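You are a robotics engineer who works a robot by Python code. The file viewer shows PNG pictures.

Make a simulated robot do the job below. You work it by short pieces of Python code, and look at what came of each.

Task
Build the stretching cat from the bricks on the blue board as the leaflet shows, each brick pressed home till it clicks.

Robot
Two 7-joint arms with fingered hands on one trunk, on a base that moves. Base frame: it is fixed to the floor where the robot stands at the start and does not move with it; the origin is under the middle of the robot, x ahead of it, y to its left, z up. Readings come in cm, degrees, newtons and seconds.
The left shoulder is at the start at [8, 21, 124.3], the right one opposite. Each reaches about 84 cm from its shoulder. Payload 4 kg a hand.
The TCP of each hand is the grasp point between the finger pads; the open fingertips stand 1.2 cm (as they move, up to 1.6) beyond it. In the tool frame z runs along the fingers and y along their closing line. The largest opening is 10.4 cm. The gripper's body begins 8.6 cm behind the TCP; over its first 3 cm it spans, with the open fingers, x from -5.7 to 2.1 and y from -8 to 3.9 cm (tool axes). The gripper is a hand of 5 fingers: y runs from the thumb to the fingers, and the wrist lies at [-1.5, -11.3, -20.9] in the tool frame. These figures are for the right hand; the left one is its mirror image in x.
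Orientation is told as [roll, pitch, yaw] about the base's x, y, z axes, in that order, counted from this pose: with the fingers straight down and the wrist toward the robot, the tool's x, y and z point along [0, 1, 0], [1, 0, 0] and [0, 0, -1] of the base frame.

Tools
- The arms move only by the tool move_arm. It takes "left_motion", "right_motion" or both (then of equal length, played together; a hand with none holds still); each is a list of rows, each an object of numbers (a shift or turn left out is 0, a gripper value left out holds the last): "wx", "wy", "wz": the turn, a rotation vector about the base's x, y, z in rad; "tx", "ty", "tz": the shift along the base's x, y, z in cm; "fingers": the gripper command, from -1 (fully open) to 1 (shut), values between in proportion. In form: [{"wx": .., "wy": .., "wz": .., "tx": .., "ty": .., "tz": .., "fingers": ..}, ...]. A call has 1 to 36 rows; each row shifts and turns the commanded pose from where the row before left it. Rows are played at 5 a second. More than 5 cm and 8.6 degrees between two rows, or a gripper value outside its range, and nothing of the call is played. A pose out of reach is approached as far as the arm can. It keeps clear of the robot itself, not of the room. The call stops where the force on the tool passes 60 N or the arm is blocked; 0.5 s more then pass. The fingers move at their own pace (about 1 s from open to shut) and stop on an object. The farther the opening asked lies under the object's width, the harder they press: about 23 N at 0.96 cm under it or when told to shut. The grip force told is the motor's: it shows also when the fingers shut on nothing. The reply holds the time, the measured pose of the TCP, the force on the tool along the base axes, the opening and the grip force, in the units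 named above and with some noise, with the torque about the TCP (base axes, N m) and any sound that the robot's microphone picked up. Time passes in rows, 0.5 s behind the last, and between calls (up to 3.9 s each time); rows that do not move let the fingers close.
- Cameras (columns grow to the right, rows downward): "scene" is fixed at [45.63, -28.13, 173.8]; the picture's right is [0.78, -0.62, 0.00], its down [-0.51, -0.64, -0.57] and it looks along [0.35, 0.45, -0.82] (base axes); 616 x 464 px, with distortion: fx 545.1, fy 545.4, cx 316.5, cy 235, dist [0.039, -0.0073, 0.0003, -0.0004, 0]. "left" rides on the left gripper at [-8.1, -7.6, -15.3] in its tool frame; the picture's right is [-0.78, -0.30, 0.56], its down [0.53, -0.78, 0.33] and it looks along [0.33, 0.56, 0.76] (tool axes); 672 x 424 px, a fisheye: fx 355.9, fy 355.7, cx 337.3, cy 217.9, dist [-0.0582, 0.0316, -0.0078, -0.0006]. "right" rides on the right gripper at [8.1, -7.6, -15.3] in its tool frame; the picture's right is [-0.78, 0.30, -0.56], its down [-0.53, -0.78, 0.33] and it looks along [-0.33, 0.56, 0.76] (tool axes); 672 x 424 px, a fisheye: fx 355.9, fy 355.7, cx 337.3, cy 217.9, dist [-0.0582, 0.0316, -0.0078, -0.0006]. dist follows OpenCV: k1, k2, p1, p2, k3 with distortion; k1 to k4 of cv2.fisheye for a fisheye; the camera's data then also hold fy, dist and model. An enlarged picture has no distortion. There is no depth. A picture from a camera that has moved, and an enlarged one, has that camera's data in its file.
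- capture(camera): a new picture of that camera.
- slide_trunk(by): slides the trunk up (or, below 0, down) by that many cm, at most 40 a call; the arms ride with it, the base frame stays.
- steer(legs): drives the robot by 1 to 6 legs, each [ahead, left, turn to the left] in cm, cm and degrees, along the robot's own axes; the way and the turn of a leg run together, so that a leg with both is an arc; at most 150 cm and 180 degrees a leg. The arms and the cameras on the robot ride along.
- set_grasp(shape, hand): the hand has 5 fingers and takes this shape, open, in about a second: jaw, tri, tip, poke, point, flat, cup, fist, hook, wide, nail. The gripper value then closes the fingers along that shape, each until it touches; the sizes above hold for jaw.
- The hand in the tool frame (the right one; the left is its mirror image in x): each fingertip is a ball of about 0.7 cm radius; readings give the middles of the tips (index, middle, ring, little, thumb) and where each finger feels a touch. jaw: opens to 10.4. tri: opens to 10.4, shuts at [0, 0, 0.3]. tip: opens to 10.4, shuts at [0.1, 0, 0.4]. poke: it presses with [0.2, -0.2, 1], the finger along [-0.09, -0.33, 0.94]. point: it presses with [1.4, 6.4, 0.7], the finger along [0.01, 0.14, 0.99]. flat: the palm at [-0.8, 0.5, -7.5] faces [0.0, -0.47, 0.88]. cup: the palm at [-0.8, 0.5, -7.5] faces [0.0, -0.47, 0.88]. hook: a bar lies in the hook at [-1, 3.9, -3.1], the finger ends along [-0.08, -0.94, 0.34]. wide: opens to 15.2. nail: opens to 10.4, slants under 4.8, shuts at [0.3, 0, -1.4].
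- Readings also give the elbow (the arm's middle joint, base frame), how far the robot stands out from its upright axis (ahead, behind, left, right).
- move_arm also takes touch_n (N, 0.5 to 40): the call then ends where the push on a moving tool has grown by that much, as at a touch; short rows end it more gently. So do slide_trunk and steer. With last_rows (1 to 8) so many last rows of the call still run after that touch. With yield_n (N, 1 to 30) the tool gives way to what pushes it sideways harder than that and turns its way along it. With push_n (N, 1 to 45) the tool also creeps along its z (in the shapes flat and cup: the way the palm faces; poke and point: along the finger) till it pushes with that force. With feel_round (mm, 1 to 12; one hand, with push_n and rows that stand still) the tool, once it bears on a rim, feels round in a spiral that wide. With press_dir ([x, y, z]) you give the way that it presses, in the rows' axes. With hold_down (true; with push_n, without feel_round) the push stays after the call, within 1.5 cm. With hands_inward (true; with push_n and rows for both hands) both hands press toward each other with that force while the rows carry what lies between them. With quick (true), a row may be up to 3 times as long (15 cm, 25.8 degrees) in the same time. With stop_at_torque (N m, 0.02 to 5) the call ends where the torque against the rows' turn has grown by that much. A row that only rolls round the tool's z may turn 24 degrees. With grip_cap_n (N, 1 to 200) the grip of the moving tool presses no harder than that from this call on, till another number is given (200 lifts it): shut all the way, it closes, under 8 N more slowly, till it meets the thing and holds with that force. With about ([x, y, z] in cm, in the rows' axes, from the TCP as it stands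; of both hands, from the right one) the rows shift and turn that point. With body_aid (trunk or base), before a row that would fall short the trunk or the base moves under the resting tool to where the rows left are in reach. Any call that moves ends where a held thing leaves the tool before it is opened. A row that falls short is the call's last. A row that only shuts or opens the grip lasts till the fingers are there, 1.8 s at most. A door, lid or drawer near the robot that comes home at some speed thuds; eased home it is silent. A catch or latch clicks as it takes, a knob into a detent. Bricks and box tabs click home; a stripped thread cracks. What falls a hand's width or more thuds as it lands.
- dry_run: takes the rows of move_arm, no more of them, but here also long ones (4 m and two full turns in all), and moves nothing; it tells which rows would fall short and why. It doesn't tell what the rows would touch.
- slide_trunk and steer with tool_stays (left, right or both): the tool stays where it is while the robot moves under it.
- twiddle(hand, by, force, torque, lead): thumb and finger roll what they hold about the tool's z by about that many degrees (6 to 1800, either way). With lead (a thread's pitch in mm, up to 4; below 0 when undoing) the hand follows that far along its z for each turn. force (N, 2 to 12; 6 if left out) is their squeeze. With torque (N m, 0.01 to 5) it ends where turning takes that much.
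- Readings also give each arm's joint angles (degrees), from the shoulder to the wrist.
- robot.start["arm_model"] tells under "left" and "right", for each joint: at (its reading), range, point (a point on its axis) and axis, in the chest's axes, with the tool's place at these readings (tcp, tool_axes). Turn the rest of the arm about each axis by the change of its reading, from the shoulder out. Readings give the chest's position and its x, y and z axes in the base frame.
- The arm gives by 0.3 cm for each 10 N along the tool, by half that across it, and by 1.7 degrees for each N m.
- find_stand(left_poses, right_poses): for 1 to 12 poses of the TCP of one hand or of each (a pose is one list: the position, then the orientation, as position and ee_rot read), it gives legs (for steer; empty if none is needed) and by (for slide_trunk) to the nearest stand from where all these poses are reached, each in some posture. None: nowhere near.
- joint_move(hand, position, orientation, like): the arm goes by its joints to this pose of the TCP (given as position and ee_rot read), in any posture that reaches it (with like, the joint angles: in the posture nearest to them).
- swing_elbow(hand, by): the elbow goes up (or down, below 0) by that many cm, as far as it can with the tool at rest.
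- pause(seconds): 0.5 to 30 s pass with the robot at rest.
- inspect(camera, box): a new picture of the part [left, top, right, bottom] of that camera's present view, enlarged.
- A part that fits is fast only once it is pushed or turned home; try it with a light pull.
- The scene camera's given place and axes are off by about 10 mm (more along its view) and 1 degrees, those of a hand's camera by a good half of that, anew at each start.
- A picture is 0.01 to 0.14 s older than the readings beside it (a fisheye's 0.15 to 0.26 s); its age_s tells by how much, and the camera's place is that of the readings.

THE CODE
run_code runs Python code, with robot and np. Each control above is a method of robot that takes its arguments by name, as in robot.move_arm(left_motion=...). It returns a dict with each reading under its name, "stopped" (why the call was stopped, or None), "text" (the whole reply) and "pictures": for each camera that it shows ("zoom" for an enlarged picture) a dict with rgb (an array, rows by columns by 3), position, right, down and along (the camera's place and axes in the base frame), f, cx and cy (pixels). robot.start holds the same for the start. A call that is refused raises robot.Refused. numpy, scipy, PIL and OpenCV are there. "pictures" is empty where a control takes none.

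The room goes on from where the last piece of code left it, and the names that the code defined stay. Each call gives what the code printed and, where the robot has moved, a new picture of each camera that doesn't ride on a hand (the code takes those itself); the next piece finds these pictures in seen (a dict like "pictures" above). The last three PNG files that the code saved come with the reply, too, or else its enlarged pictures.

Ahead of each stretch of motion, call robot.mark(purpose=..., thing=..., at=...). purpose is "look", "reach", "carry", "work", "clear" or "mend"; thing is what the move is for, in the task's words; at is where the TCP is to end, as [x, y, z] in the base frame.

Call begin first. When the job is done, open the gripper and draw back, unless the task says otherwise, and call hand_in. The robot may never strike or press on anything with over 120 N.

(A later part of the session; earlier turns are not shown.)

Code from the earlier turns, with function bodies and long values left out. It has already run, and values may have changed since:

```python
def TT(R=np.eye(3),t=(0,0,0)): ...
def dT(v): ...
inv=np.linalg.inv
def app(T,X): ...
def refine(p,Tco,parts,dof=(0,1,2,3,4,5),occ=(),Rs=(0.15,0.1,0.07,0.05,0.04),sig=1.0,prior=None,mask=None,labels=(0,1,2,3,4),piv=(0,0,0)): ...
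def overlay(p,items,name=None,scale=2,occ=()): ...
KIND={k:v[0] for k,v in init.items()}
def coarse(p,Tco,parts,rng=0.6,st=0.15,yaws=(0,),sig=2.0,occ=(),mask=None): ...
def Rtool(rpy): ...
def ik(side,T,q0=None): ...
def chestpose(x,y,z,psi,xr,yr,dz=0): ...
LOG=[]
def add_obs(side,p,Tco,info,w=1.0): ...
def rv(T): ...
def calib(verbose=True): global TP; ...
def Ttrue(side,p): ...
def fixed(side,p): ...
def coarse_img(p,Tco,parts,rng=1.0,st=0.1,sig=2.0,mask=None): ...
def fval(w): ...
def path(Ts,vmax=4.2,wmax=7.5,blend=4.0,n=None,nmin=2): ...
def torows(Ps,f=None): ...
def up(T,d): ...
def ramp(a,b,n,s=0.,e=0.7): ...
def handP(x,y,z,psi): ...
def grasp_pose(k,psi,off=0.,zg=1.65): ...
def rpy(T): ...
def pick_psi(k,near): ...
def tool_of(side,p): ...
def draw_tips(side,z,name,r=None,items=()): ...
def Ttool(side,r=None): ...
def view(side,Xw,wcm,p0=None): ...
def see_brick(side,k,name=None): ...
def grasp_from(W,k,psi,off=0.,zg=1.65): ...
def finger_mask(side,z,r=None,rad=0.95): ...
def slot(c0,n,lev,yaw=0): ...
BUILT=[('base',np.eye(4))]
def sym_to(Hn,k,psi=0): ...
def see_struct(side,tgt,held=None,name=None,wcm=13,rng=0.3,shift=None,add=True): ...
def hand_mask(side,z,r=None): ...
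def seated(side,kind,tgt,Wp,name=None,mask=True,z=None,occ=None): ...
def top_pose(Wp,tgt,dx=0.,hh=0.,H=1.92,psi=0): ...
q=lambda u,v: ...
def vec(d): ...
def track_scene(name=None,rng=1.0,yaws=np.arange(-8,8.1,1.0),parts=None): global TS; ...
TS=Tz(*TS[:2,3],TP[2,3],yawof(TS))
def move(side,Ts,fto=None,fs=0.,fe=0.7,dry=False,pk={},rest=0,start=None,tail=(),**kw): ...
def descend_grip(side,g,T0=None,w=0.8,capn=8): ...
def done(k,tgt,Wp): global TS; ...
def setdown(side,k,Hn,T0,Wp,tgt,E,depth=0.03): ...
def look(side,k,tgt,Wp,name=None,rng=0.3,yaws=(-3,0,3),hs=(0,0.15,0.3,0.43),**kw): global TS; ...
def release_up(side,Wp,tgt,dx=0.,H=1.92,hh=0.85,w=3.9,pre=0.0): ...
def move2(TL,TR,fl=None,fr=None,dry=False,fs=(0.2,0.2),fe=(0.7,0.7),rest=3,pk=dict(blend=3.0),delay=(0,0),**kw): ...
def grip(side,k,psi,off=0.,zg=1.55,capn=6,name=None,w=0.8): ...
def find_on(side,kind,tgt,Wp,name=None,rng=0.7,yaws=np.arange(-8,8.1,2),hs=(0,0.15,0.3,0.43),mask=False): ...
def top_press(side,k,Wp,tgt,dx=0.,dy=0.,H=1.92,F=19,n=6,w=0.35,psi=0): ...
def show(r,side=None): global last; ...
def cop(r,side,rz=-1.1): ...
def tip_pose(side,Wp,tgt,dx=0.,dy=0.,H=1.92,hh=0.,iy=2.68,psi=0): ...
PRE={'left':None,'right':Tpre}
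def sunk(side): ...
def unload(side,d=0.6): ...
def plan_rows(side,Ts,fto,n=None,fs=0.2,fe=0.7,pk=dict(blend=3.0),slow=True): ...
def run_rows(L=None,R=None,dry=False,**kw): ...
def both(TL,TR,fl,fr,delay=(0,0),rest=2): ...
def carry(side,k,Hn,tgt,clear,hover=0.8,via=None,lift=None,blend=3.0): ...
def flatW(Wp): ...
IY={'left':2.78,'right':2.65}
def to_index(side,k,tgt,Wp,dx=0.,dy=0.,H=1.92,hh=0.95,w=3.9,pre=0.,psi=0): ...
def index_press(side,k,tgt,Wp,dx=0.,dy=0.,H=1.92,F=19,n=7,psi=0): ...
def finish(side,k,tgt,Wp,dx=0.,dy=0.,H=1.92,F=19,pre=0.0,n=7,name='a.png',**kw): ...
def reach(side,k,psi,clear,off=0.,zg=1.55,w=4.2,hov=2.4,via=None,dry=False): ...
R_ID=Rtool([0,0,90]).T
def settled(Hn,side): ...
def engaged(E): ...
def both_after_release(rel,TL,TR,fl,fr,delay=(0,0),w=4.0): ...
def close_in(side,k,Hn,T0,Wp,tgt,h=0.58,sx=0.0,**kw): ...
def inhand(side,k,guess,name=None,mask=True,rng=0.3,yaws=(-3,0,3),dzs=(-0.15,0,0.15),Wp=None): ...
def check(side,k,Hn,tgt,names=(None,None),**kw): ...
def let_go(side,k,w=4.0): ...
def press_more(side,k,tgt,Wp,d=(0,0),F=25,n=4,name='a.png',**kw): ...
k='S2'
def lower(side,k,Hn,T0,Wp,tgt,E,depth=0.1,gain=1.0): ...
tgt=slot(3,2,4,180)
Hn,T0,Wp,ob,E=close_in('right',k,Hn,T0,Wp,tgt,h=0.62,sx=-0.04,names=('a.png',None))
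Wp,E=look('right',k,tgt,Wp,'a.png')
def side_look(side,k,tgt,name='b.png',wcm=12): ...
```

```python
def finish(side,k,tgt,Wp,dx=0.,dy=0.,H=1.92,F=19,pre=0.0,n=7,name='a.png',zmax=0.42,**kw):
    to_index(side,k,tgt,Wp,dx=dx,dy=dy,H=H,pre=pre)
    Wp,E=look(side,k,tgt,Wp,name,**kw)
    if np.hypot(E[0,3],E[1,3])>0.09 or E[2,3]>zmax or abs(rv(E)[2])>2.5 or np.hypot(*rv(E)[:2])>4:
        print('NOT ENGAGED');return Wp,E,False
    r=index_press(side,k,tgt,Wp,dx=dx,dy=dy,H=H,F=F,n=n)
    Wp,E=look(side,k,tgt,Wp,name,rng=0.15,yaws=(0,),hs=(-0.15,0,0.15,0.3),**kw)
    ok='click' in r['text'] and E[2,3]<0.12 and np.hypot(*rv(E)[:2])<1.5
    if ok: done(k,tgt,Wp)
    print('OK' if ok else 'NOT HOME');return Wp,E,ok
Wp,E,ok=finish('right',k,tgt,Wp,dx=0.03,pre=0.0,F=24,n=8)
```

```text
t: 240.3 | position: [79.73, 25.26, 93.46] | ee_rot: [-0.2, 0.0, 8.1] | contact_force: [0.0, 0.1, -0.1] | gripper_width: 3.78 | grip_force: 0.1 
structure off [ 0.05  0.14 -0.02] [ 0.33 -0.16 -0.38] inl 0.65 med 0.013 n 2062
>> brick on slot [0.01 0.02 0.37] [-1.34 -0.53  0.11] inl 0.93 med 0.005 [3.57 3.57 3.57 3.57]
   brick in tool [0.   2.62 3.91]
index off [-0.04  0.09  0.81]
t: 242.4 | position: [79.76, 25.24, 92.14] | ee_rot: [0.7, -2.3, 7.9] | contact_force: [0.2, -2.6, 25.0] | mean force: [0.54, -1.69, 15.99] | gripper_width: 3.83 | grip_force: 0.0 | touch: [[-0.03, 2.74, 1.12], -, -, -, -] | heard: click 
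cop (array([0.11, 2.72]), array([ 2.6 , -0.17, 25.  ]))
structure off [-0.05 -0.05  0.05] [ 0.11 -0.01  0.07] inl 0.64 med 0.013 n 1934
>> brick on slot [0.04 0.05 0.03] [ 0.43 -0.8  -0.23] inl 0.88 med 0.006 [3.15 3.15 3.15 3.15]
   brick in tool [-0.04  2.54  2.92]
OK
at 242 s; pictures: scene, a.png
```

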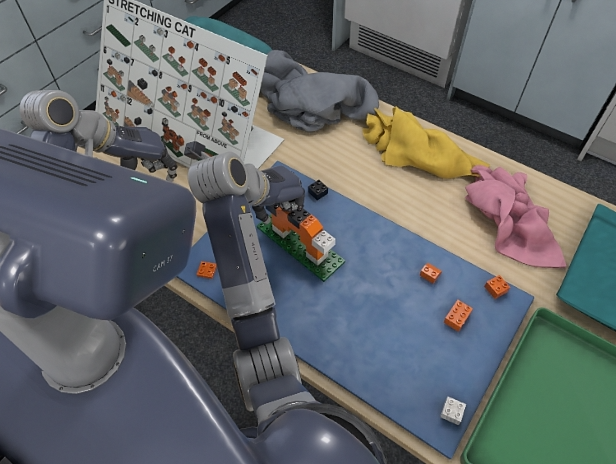

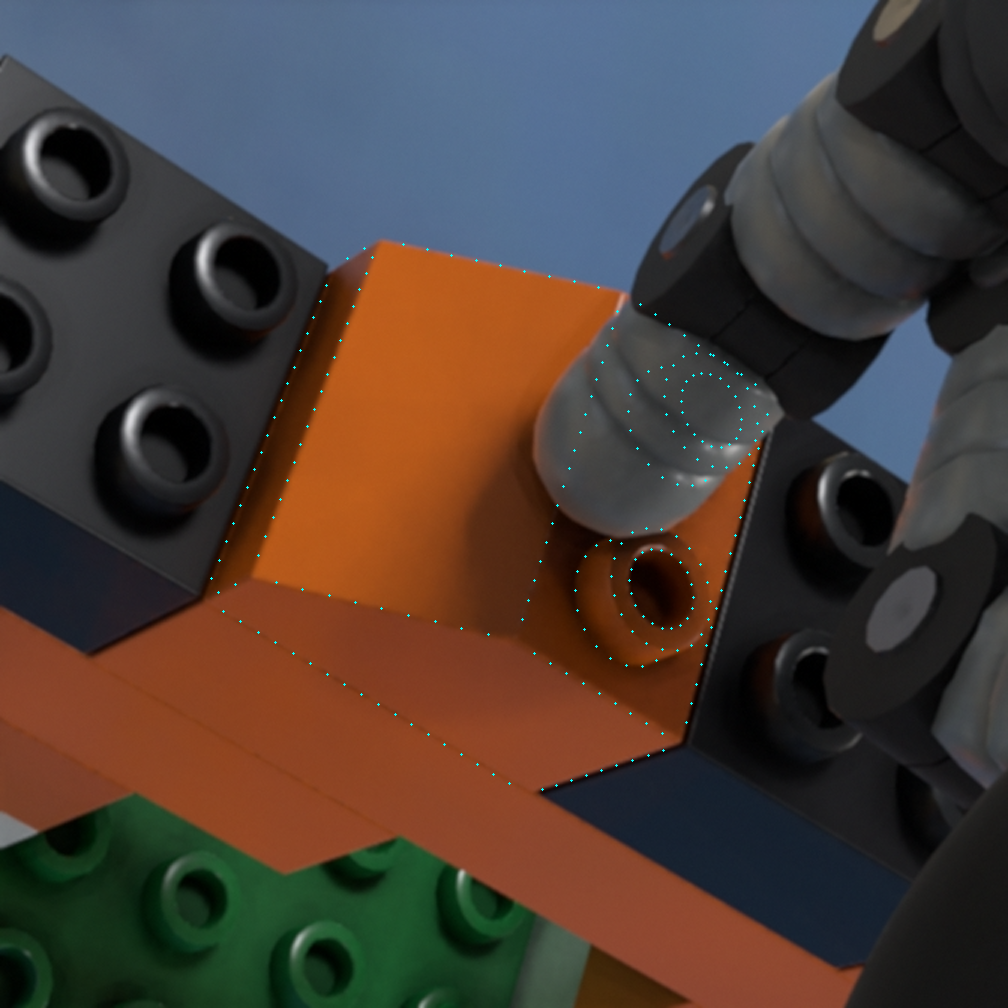

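```python
for i,r in enumerate(LOG):
    for s in ('left','right'):
        F=np.array(r[s+'_contact_force'])
        if F[2]>5:
            Fp=TS[:3,:3].T@F;p=app(inv(TS),np.array(r[s+'_position']))
            tl=[l for l in r['text'].split('\n') if l.startswith(s) and 'touch' in l]
            print(i,s,r.get('t'),'F',Fp.round(1),'p',p.round(2),'rot',r[s+'_ee_rot'],'w',r[s+'_gripper_width'],'click' if 'click' in r['text'] else '', tl[0][-60:] if tl else '')
print(last.keys())
```

```text
12 left 20.1 F [ 0.1 -0.9 15.4] p [-4.56  0.58  1.89] rot [0.4, -2.9, 16.3] w 1.87  
13 left 23.4 F [0.6 0.1 5.3] p [-4.6   0.36  4.08] rot [-0.2, 0.1, 15.4] w 0.45  
17 left 34.1 F [-1.   1.2  5.7] p [-4.27  0.58  2.21] rot [-0.2, -2.9, 18.2] w 1.24   1.34, 0.53], [0.68, 1.38, 0.59], -, -, [0.06, -1.78, 0.18]]
20 left 39.9 F [ 3.9  4.3 12.5] p [-4.67  0.64  3.2 ] rot [-0.4, -0.6, 10.8] w 0.0 click left_touch: [[-0.51, -0.54, 0.24], -, -, -, -]
29 left 59.2 F [-2.8 -1.   7.8] p [5.22 1.16 2.21] rot [0.0, -0.9, 11.3] w 1.64  
30 left 60.9 F [-2.3 -2.8 20.9] p [5.22 1.36 1.74] rot [-0.3, -1.7, 11.3] w 1.8  
34 left 67.1 F [-2.8  0.9  5.4] p [5.23 1.64 2.74] rot [0.7, 10.9, 1.4] w 1.66  
35 left 69.1 F [-2.7  0.3  7. ] p [4.99 0.7  3.73] rot [-5.0, -1.0, 11.7] w 1.4  _touch: [[-0.12, 0.69, 0.79], -, -, -, [-0.09, -0.83, 0.28]]
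37 left 72.4 F [-1.4  1.5  5.1] p [5.11 0.87 2.47] rot [-0.1, -0.4, 11.3] w 1.98  
39 left 75.0 F [-1.6 -0.9  6.8] p [5.05 0.6  2.16] rot [-0.2, -1.9, 11.5] w 1.99  
42 left 80.2 F [ 0.2 -1.5 14.7] p [4.93 0.76 3.53] rot [0.1, -0.3, 11.5] w 0.26 click t_touch: [[-0.33, 1.08, 1.12], -, -, -, [-0.3, -1.36, 1.14]]
44 left 83.5 F [-3.9  1.5  9.2] p [11.55 -4.32  1.21] rot [0.3, -0.3, -5.3] w 2.35  
46 left 86.7 F [ 0.4 -0.8  5.7] p [-4.76  0.18  4.08] rot [0.3, -0.9, 12.2] w 1.95  t_touch: [[-0.09, 1.51, 0.36], -, -, -, [0.07, -1.71, 0.29]]
47 left 87.2 F [ 1.3 -1.6  7.5] p [-4.77  0.16  4.15] rot [0.3, -0.9, 12.1] w 1.97  ft_touch: [[-0.03, 1.49, 0.39], -, -, -, [0.03, -1.68, 0.3]]
51 left 93.7 F [ 1.1 -2.9 16.5] p [-4.64 -0.01  5.8 ] rot [0.0, -0.2, 11.3] w 0.55 click t_touch: [[-0.44, 1.08, 1.15], -, -, -, [0.64, -1.08, 1.02]]
52 left 94.2 F [ 1.3 -3.7 16.7] p [-4.63 -0.02  5.81] rot [0.0, -0.2, 11.3] w 0.46  left_touch: [-, -, -, -, [0.63, -1.05, 1.06]]
53 left 95.1 F [ 1.  -3.  16.7] p [-4.63  0.    5.85] rot [0.0, -0.2, 11.3] w 0.23  left_touch: [-, -, -, -, [0.57, -1.1, 1.1]]
58 right 107.1 F [ 1.4 -1.   5.4] p [4.89 0.7  4.36] rot [-0.4, -0.6, 11.7] w 1.77  ght_touch: [[0.1, 1.42, 0.38], -, -, -, [0.03, -1.69, 0.28]]
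61 right 113.4 F [ 2.5  1.7 18.6] p [4.72 0.88 6.12] rot [0.7, -1.0, 11.6] w 0.36  ght_touch: [[0.42, 1.0, 1.22], -, -, -, [0.11, -1.02, 0.98]]
62 right 114.9 F [ 2.5  4.1 26.6] p [4.75 0.7  6.09] rot [0.9, -1.6, 11.5] w 0.17  ight_touch: [[0.38, 1.2, 1.28], -, -, -, [0.38, -0.9, 0.99]]
66 right 120.3 F [ 2.  -2.7 17.1] p [ 5.16 -3.24  5.5 ] rot [0.4, -0.9, 11.6] w 3.67 click right_touch: [[0.17, 2.5, 1.03], -, -, -, -]
72 left 135.2 F [-1.   0.1 15.9] p [-4.51 -2.9   7.47] rot [-0.1, -1.6, 8.6] w 3.91 click left_touch: [[-0.36, 2.77, 1.16], -, -, -, -]
79 left 150.2 F [-1.1 -0.7 15.7] p [ 5.14 -3.12  7.47] rot [-0.3, -2.0, 8.6] w 3.93 click left_touch: [[-0.32, 2.67, 1.19], -, -, -, -]
85 left 165.5 F [-0.4 -0.9 30.6] p [ 0.45 -2.99  9.33] rot [0.0, -2.8, 8.5] w 3.91 click left_touch: [[-0.3, 2.66, 1.2], -, -, -, -]
90 left 174.2 F [-1.2 -0.2  6.7] p [-5.44 -0.2   7.76] rot [0.9, -0.7, 8.1] w 3.06 click _touch: [[-0.17, 1.57, 0.26], -, -, -, [-0.04, -1.62, 0.39]]
97 right 188.8 F [ 0.9 -0.8  6.5] p [ 5.71 -0.13  7.77] rot [0.2, -1.8, 8.8] w 2.98 click t_touch: [[-0.19, 1.49, 0.3], -, -, -, [-0.02, -1.57, 0.22]]
105 right 205.9 F [ 1.8  0.4 16.4] p [ 0.31 -2.93 11.27] rot [0.7, -1.4, 8.2] w 4.07 click right_touch: [[0.33, 2.82, 1.07], -, -, -, -]
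112 right 223.1 F [ 1.7  1.6 17. ] p [ 3.18 -2.93 11.16] rot [0.8, -1.5, 7.8] w 4.06  right_touch: [[0.34, 2.77, 1.04], -, -, -, -]
113 right 224.2 F [ 1.5  0.1 24. ] p [ 3.17 -2.94 11.13] rot [0.8, -2.0, 8.0] w 3.72 click right_touch: [[0.33, 2.75, 1.19], -, -, -, -]
120 right 242.4 F [ 2.6 -0.2 25. ] p [-3.12 -2.9  11.15] rot [0.7, -2.3, 7.9] w 3.83 click right_touch: [[-0.03, 2.74, 1.12], -, -, -, -]
dict_keys(['stopped', 'text', 't', 'left_position', 'left_ee_rot', 'left_contact_force', 'left_mean force', 'left_wrist_torque', 'left_gripper_width', 'left_grip_force', 'left_shape', 'left_fingertips', 'left_joint angles', 'left_elbow', 'right_position', 'right_ee_rot', 'right_contact_force', 'right_mean force', 'right_wrist_torque', 'right_gripper_width', 'right_grip_force', 'right_shape', 'right_fingertips', 'right_touch', 'right_joint angles', 'right_elbow', "right joints allow a turn about the tool's z of", 'trunk travel left (down, up)', 'robot x, y, heading', 'stands out', 'chest position', 'chest axes', 'heard', 'pictures'])
at 242 s; pictures: none, as the robot has not moved
```

```python
k='O2'
print(pick_psi(k,-24.4))
r=reach('right',k,-24.4,clear=13.2,via=[handP(14,3,13.2,-15)])
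if r is not None:
    Hn=grip('right',k,-24.4,zg=1.65,capn=6,name='a.png')
    print(rv(inv(TT(R_ID))@Hn))
    track_scene('b.png')
```

```text
-24.378135309753873
every row is in reach
t: 246.4 | position: [106.3, -9.6, 84.62] | ee_rot: [0.3, 0.1, -8.7] | contact_force: [-0.7, -1.3, -0.2] | mean force: [-0.11, -0.28, -0.18] | gripper_width: 4.06 | grip_force: 0.1 
O2 off [0.06 0.07 0.09] yaw -0.1 inl 0.93 med 0.005
t: 248.6 | position: [105.98, -9.56, 82.81] | ee_rot: [-0.3, 0.3, -9.3] | contact_force: [-0.5, 0.5, -0.9] | mean force: [0.07, 0.0, 0.31] | gripper_width: 2.41 | grip_force: 5.9 | touch: [[-0.02, 1.59, 0.34], -, -, -, [-0.08, -1.5, 0.32]] 
O2 in hand [0.2  0.07 1.78] rot [ 0.47 -0.08 89.04] change [-0.14 -0.01  0.07] [-0.08 -0.08 -1.06] inl 0.95 med 0.004
[ 0.35  0.25 -0.96]
plate moved [ 0.07 -0.2 ] -0.1 | from start [-0.16 -1.23] -7.2 inl 0.86
at 249 s; pictures: scene, a.png, b.png
```

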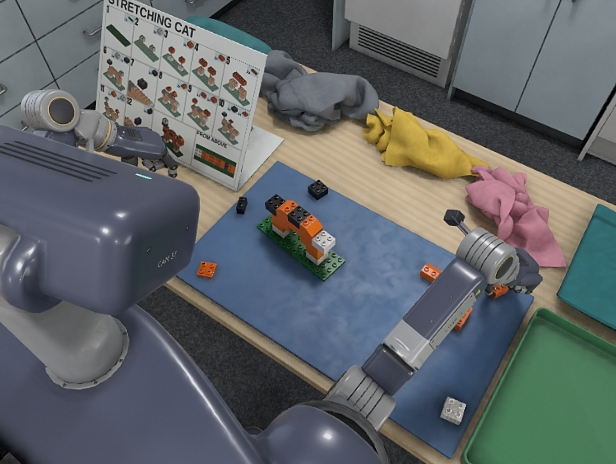

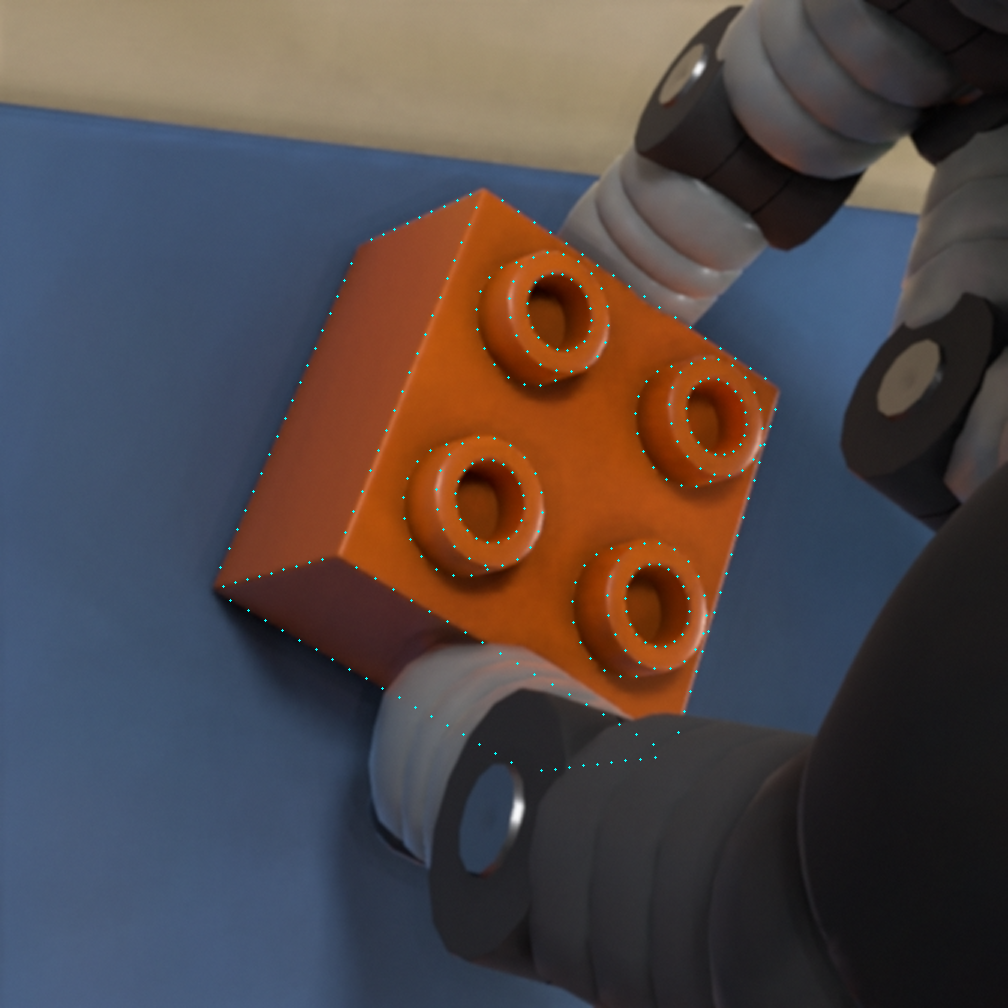

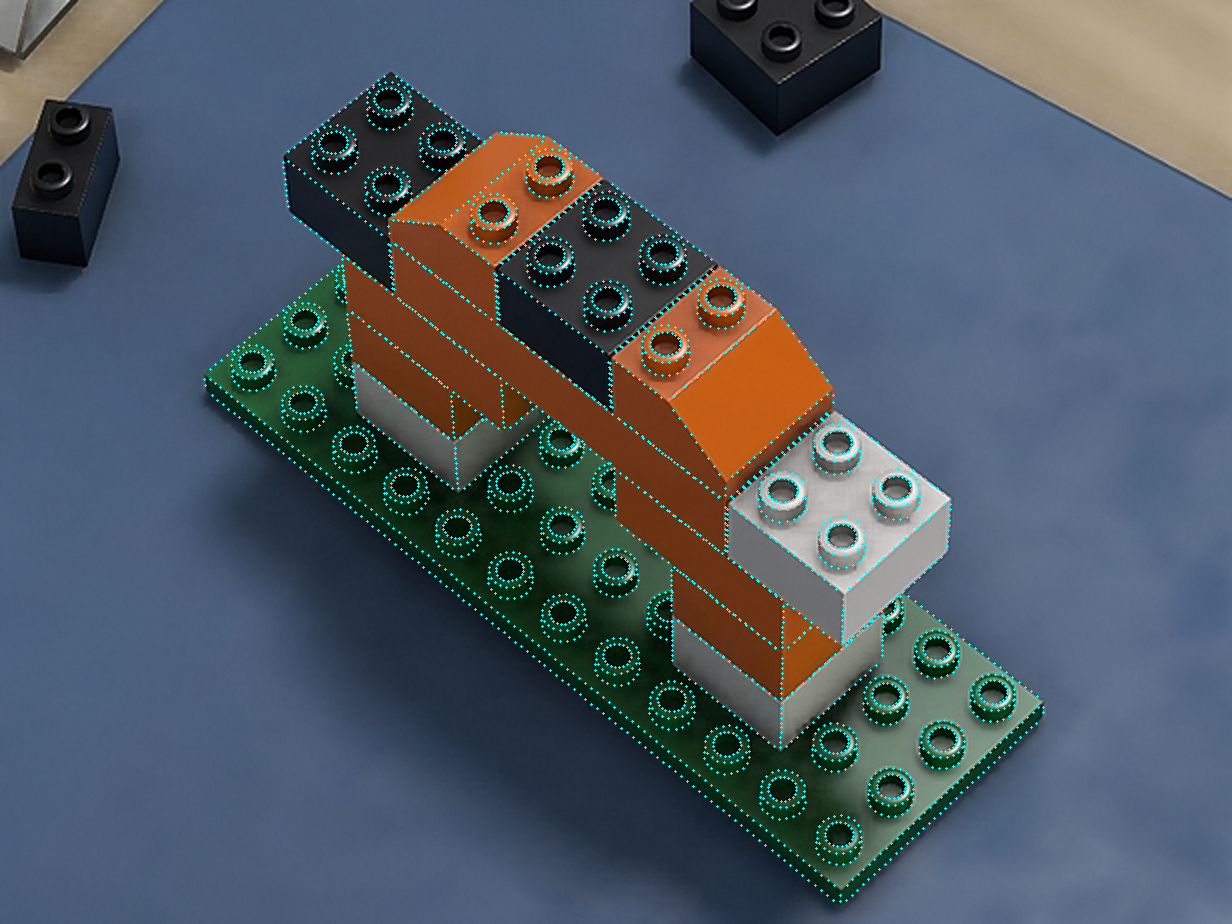

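```python
tgt=slot(1,2,4)
Hs=settled(Hn,'right')
carry('right',k,Hs,TT(t=(-0.15,0,0))@tgt,11.7,hover=0.95,via=[handP(22,9,13.5,-19)],lift=6)
Hn,T0,Wp,ob,E=check('right',k,Hs,tgt,('a.png','b.png'),rng=0.5,shift=0)
```

```text
every row is in reach
t: 252.5 | position: [81.93, 28.85, 91.79] | ee_rot: [-0.2, -0.6, 9.2] | contact_force: [0.2, 0.2, 0.0] | mean force: [-0.13, -0.34, 0.23] | gripper_width: 2.37 | grip_force: 5.9 | touch: [[-0.02, 1.62, 0.44], -, -, -, [0.03, -1.48, 0.38]] 
structure off [-0.11  0.15  0.11] [-0.22  0.16  0.06] inl 0.75 med 0.014 n 1560
O2 in hand [0.19 0.09 1.82] rot [-0.07  0.23 -0.57] change [ 0.01  0.04 -0.04] [ 0.43 -0.02  0.39] inl 0.90 med 0.006
>> brick vs slot [-0.31 -0.02  0.67] [ 0.91 -0.08  0.46]
at 253 s; pictures: scene, b.png, a.png
```

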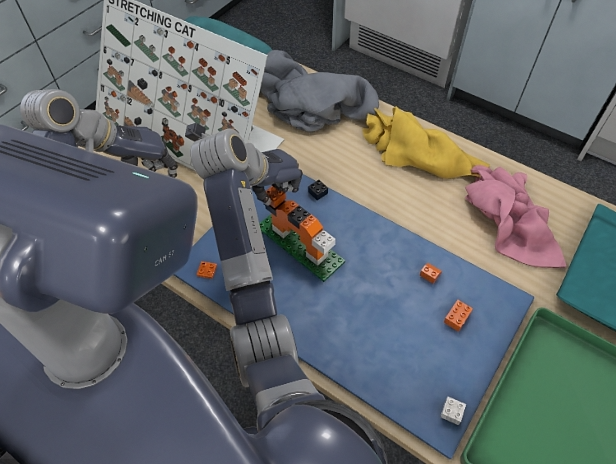

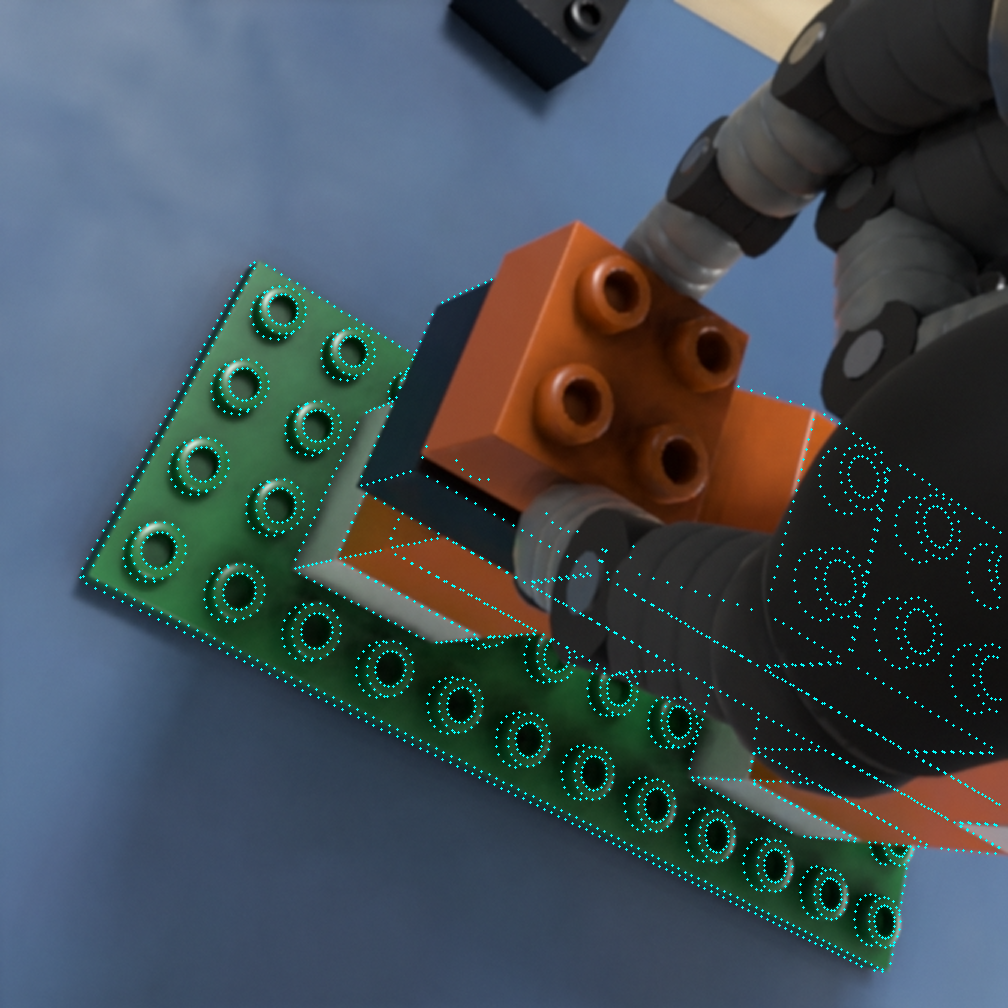

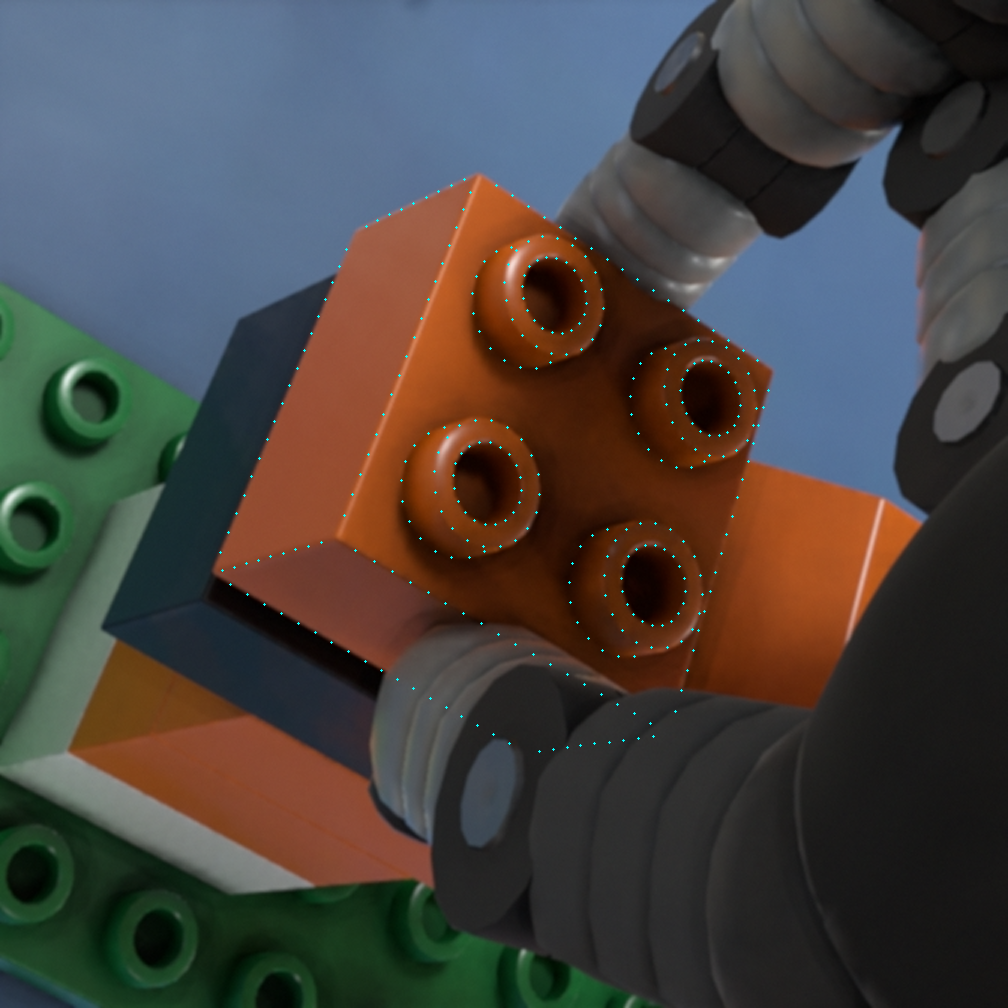

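```python
lower('right',k,Hn,T0,Wp,tgt,E,depth=0.14)
Wp,E=look('right',k,tgt,Wp,'a.png',shift=0);print(engaged(E))
z,T,E2=side_look('left',k,tgt)
```

```text
t: 253.8 | position: [81.99, 28.46, 91.41] | ee_rot: [-0.2, -0.8, 8.7] | contact_force: [0.3, 0.6, 2.1] | gripper_width: 2.37 | grip_force: 5.5 | touch: [[-0.02, 1.6, 0.37], -, -, -, [0.03, -1.49, 0.3]] 
structure off [0.08 0.19 0.01] [-0.3  0.1  0.1] inl 0.77 med 0.013 n 1556
>> brick on slot [ 0.   -0.04  0.36] [ 0.95  1.74 -0.19] inl 0.90 med 0.006 [3.38 3.38 3.38 3.38]
   brick in tool [0.25 0.07 1.75]
True
struct 0.8276657060518732 0.010595613153532937
0.0 [ 0.12  0.19 -0.14] [0.74 0.48 0.08] inl 0.29
0.3 [0.02 0.02 0.34] [ 1.    1.54 -0.33] inl 0.67
0.43 [0.02 0.02 0.34] [ 0.99  1.55 -0.33] inl 0.67
at 254 s; pictures: scene, a.png, b.png
```

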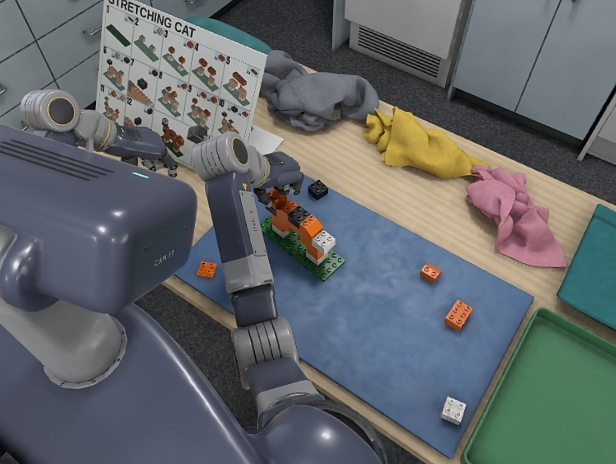

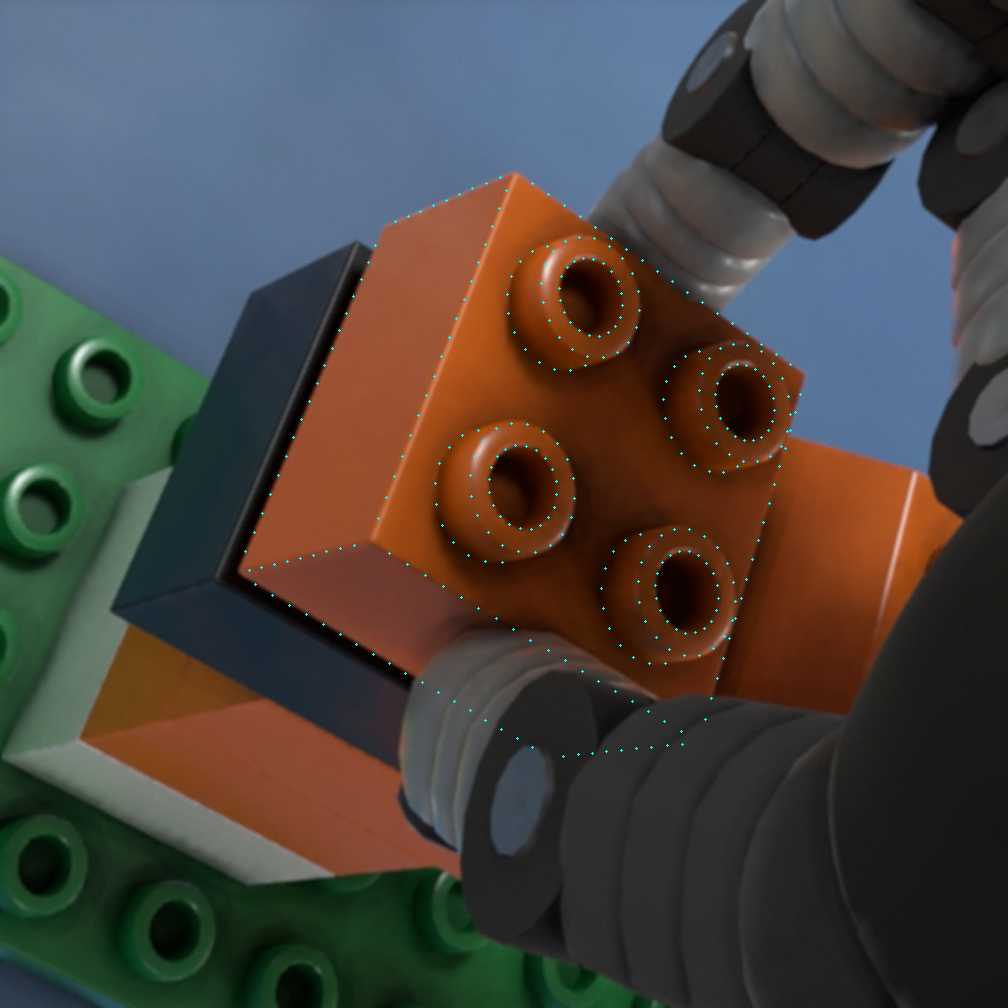

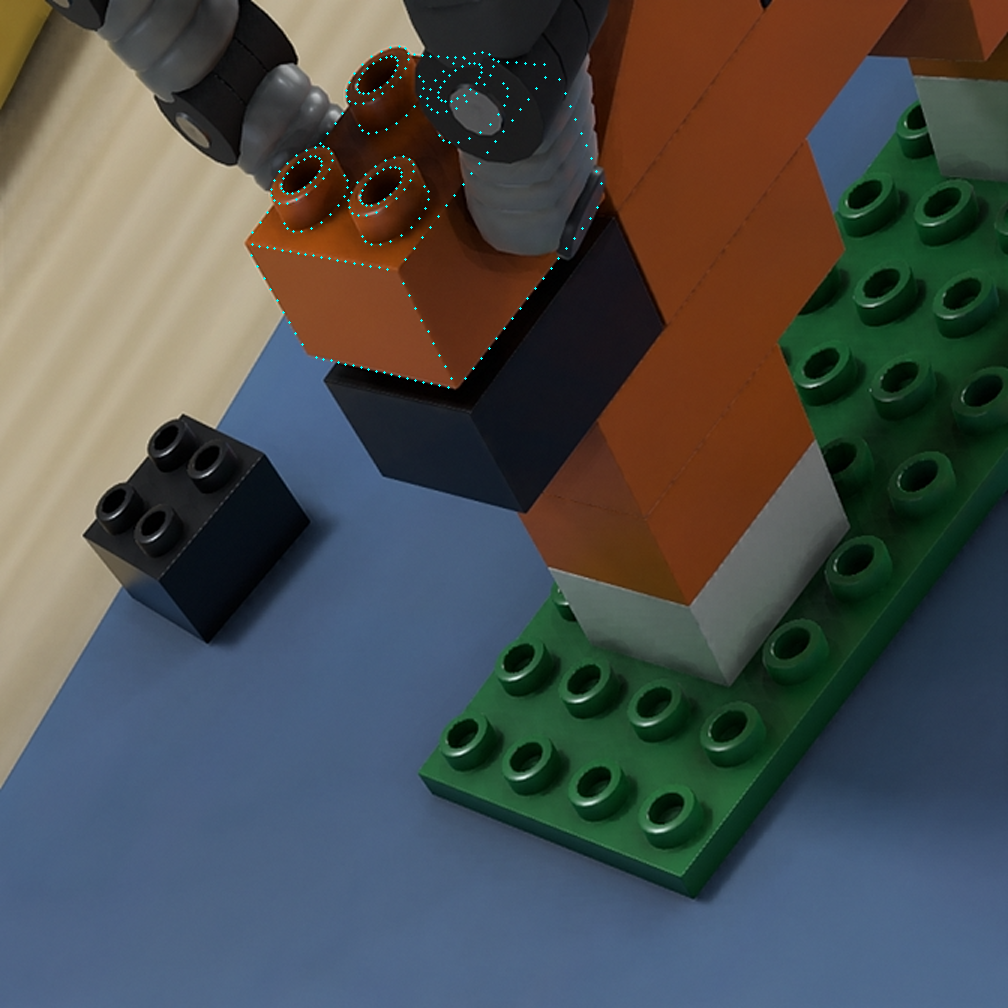

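```python
to_index('right',k,tgt,Wp,dx=0.2,pre=0.05)
Wp,E=look('right',k,tgt,Wp,'a.png',shift=0)
def touch_press(side,k,tgt,Wp,dx=0.,dy=0.,H=1.92,F=9,sx=0.0,n=6):
    T0=Ttool(side);tp=tip_pose(side,Wp,tgt,dx=dx,dy=dy,H=H,iy=IY[side])
    d=app(tp,[0,IY[side],1.0])-app(T0,[0,IY[side],1.0]);print('index off',Wp[:3,:3].T@-d);d[2]=0
    s=Wp[:3,:3]@np.array([sx,0,0.]);s[2]=0
    rows=[vec(d)]+[{}]*(n-4)+[vec(s/2),vec(s/2),{}];PRE[side]=T0.copy();PRE[side][:3,3]+=d+s
    if np.linalg.norm(d)>0.3: show(robot.move_arm(**{side+'_motion':rows[:1]}),side);rows=rows[1:]
    r=show(robot.move_arm(**{side+'_motion':rows},push_n=F),side);print('cop',cop(r,side)) if r[side+'_contact_force'][2]>3 else None
    return r
if np.hypot(E[0,3],E[1,3])<0.09 and E[2,3]<0.42:
    r=touch_press('right',k,tgt,Wp,dx=0.2,F=10,sx=0.06,n=7)
    Wp,E=look('right',k,tgt,Wp,'a.png',shift=0,rng=0.15,yaws=(0,))
    z,T,E2=side_look('left',k,tgt)
```

```text
t: 256.4 | position: [79.31, 28.24, 93.77] | ee_rot: [0.1, -0.2, 8.2] | contact_force: [0.4, -0.4, -0.9] | gripper_width: 3.66 | grip_force: 0.1 
structure off [ 0.09 -0.1  -0.02] [-0.29  0.18  0.03] inl 0.63 med 0.013 n 1476
>> brick on slot [-0.02  0.    0.31] [ 0.52  1.17 -0.14] inl 0.93 med 0.004 [3.68 3.68 3.68 3.68]
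   brick in tool [0.17 2.54 4.07]
index off [-0.04  0.19  0.92]
t: 258.0 | position: [79.11, 28.16, 92.52] | ee_rot: [0.4, -1.0, 8.1] | contact_force: [-0.6, 0.4, 9.4] | gripper_width: 3.72 | grip_force: 0.0 | touch: [[0.31, 2.8, 1.18], -, -, -, -] 
cop (array([-0. ,  3.4]), array([-0.48, -0.54,  9.4 ]))
structure off [0.09 0.09 0.08] [-0.25  0.22  0.05] inl 0.68 med 0.013 n 1436
>> brick on slot [-0.02 -0.    0.22] [ 1.23  0.73 -0.25] inl 0.91 med 0.004 [3.63 3.63 3.63 3.64]
   brick in tool [0.15 2.83 3.08]
struct 0.8196531791907514 0.010278174468183665
0.0 [ 0.1   0.15 -0.12] [ 0.26 -0.54 -0.19] inl 0.32
0.3 [0.04 0.08 0.19] [ 1.17  0.82 -0.36] inl 0.74
0.43 [0.02 0.04 0.21] [ 0.73  1.08 -0.39] inl 0.61
at 258 s; pictures: scene, a.png, b.png
```

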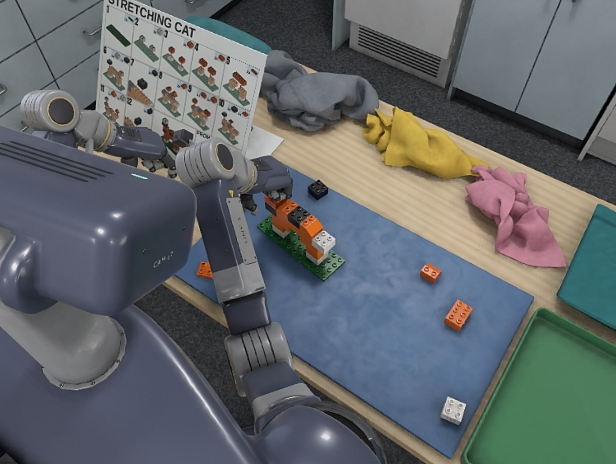

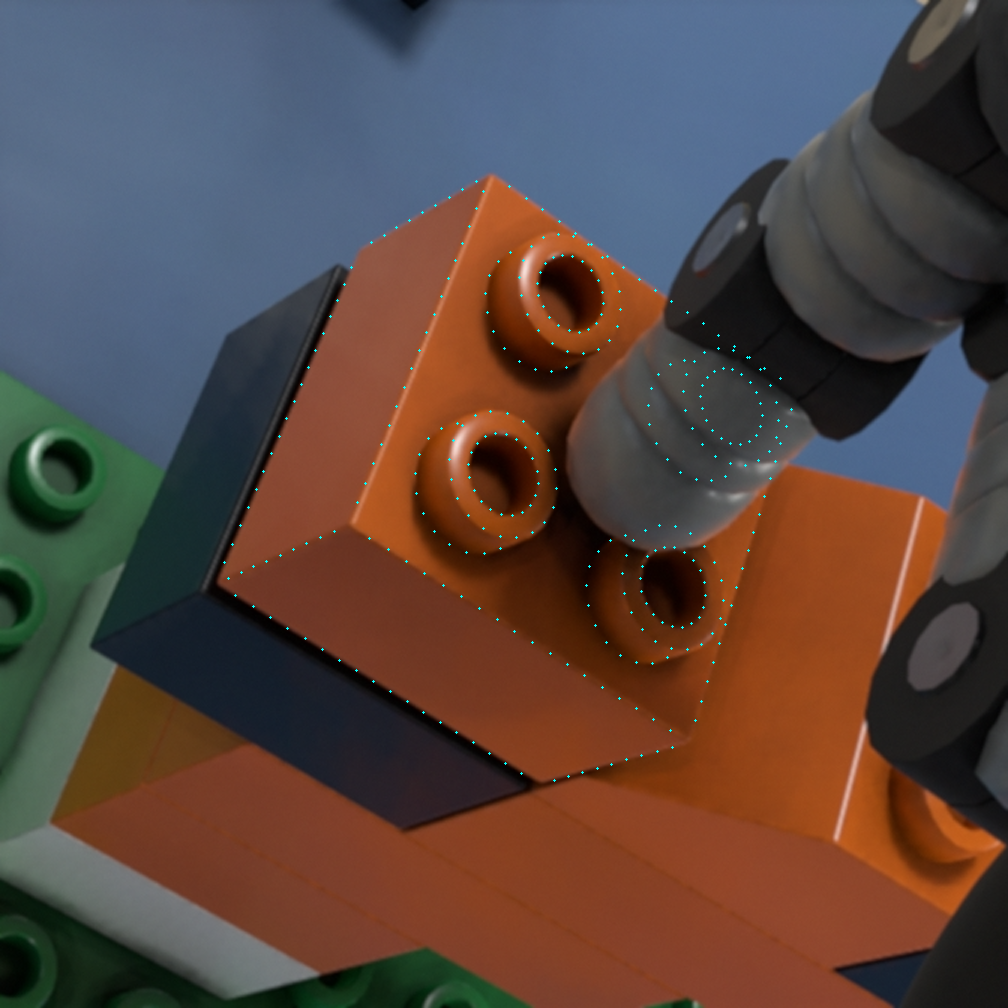

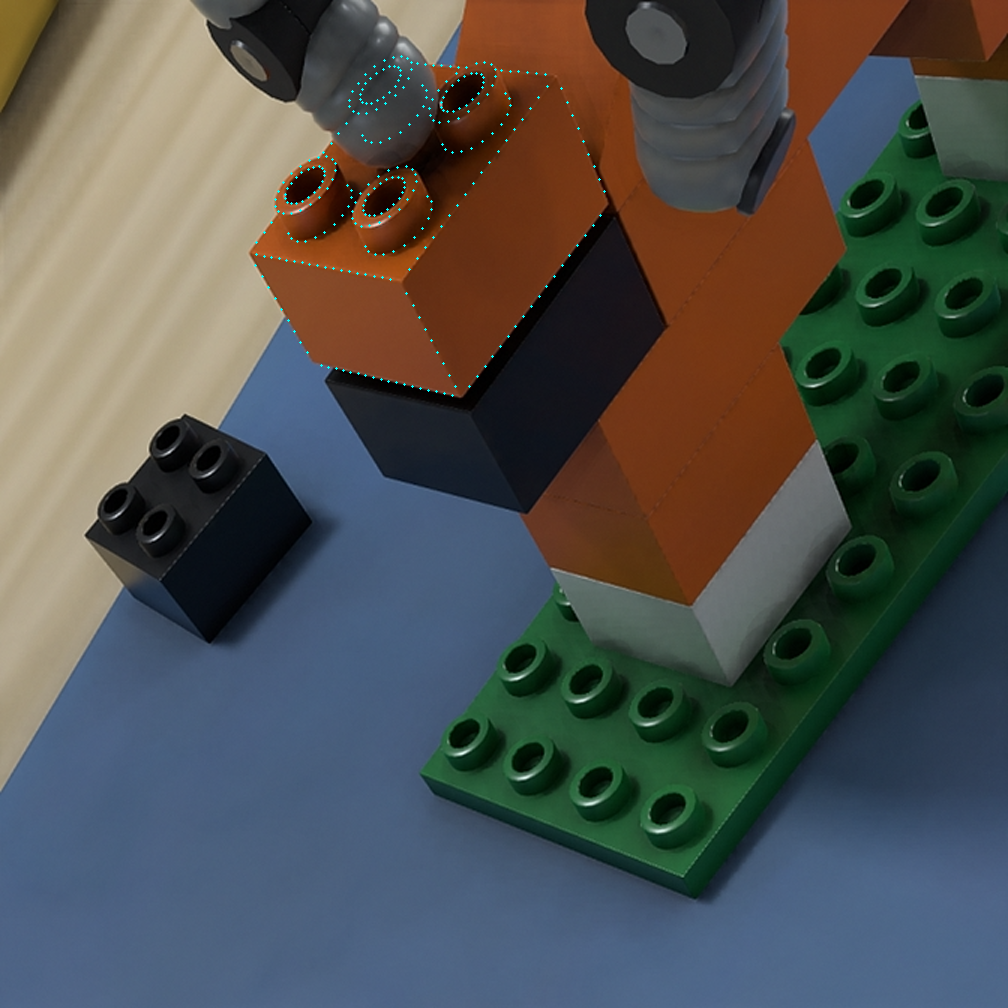

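```python
Wp,E,ok=press_more('right',k,tgt,Wp,d=(0.07,0.04),F=18,n=4,shift=0)
z,T,E2=side_look('left',k,tgt)
```

```text
t: 259.3 | position: [79.18, 28.32, 92.11] | ee_rot: [1.0, -1.7, 8.2] | contact_force: [-0.3, 0.5, 17.3] | mean force: [0.32, 1.2, 13.93] | gripper_width: 3.88 | grip_force: 0.0 | touch: [[0.29, 2.81, 1.12], -, -, -, -] | heard: click 
cop (array([-0.44,  2.83]), array([-0.54, -0.23, 17.3 ]))
structure off [-0.18  0.04  0.08] [-0.06  0.11  0.  ] inl 0.66 med 0.011 n 1382
>> brick on slot [ 0.02  0.04 -0.07] [ 0.17 -0.04 -0.22] inl 0.90 med 0.003 [3.49 3.49 3.49 3.49]
   brick in tool [0.14 2.71 3.01]
OK
struct 0.830945558739255 0.009728621021062788
0.0 [ 0.04  0.06 -0.04] [ 0.07 -0.11 -0.35] inl 0.75
0.3 [0.04 0.06 0.35] [-0.33  0.01 -0.45] inl 0.26
0.43 [0.04 0.06 0.36] [-0.29 -0.05 -0.43] inl 0.28
at 259 s; pictures: scene, a.png, b.png
```

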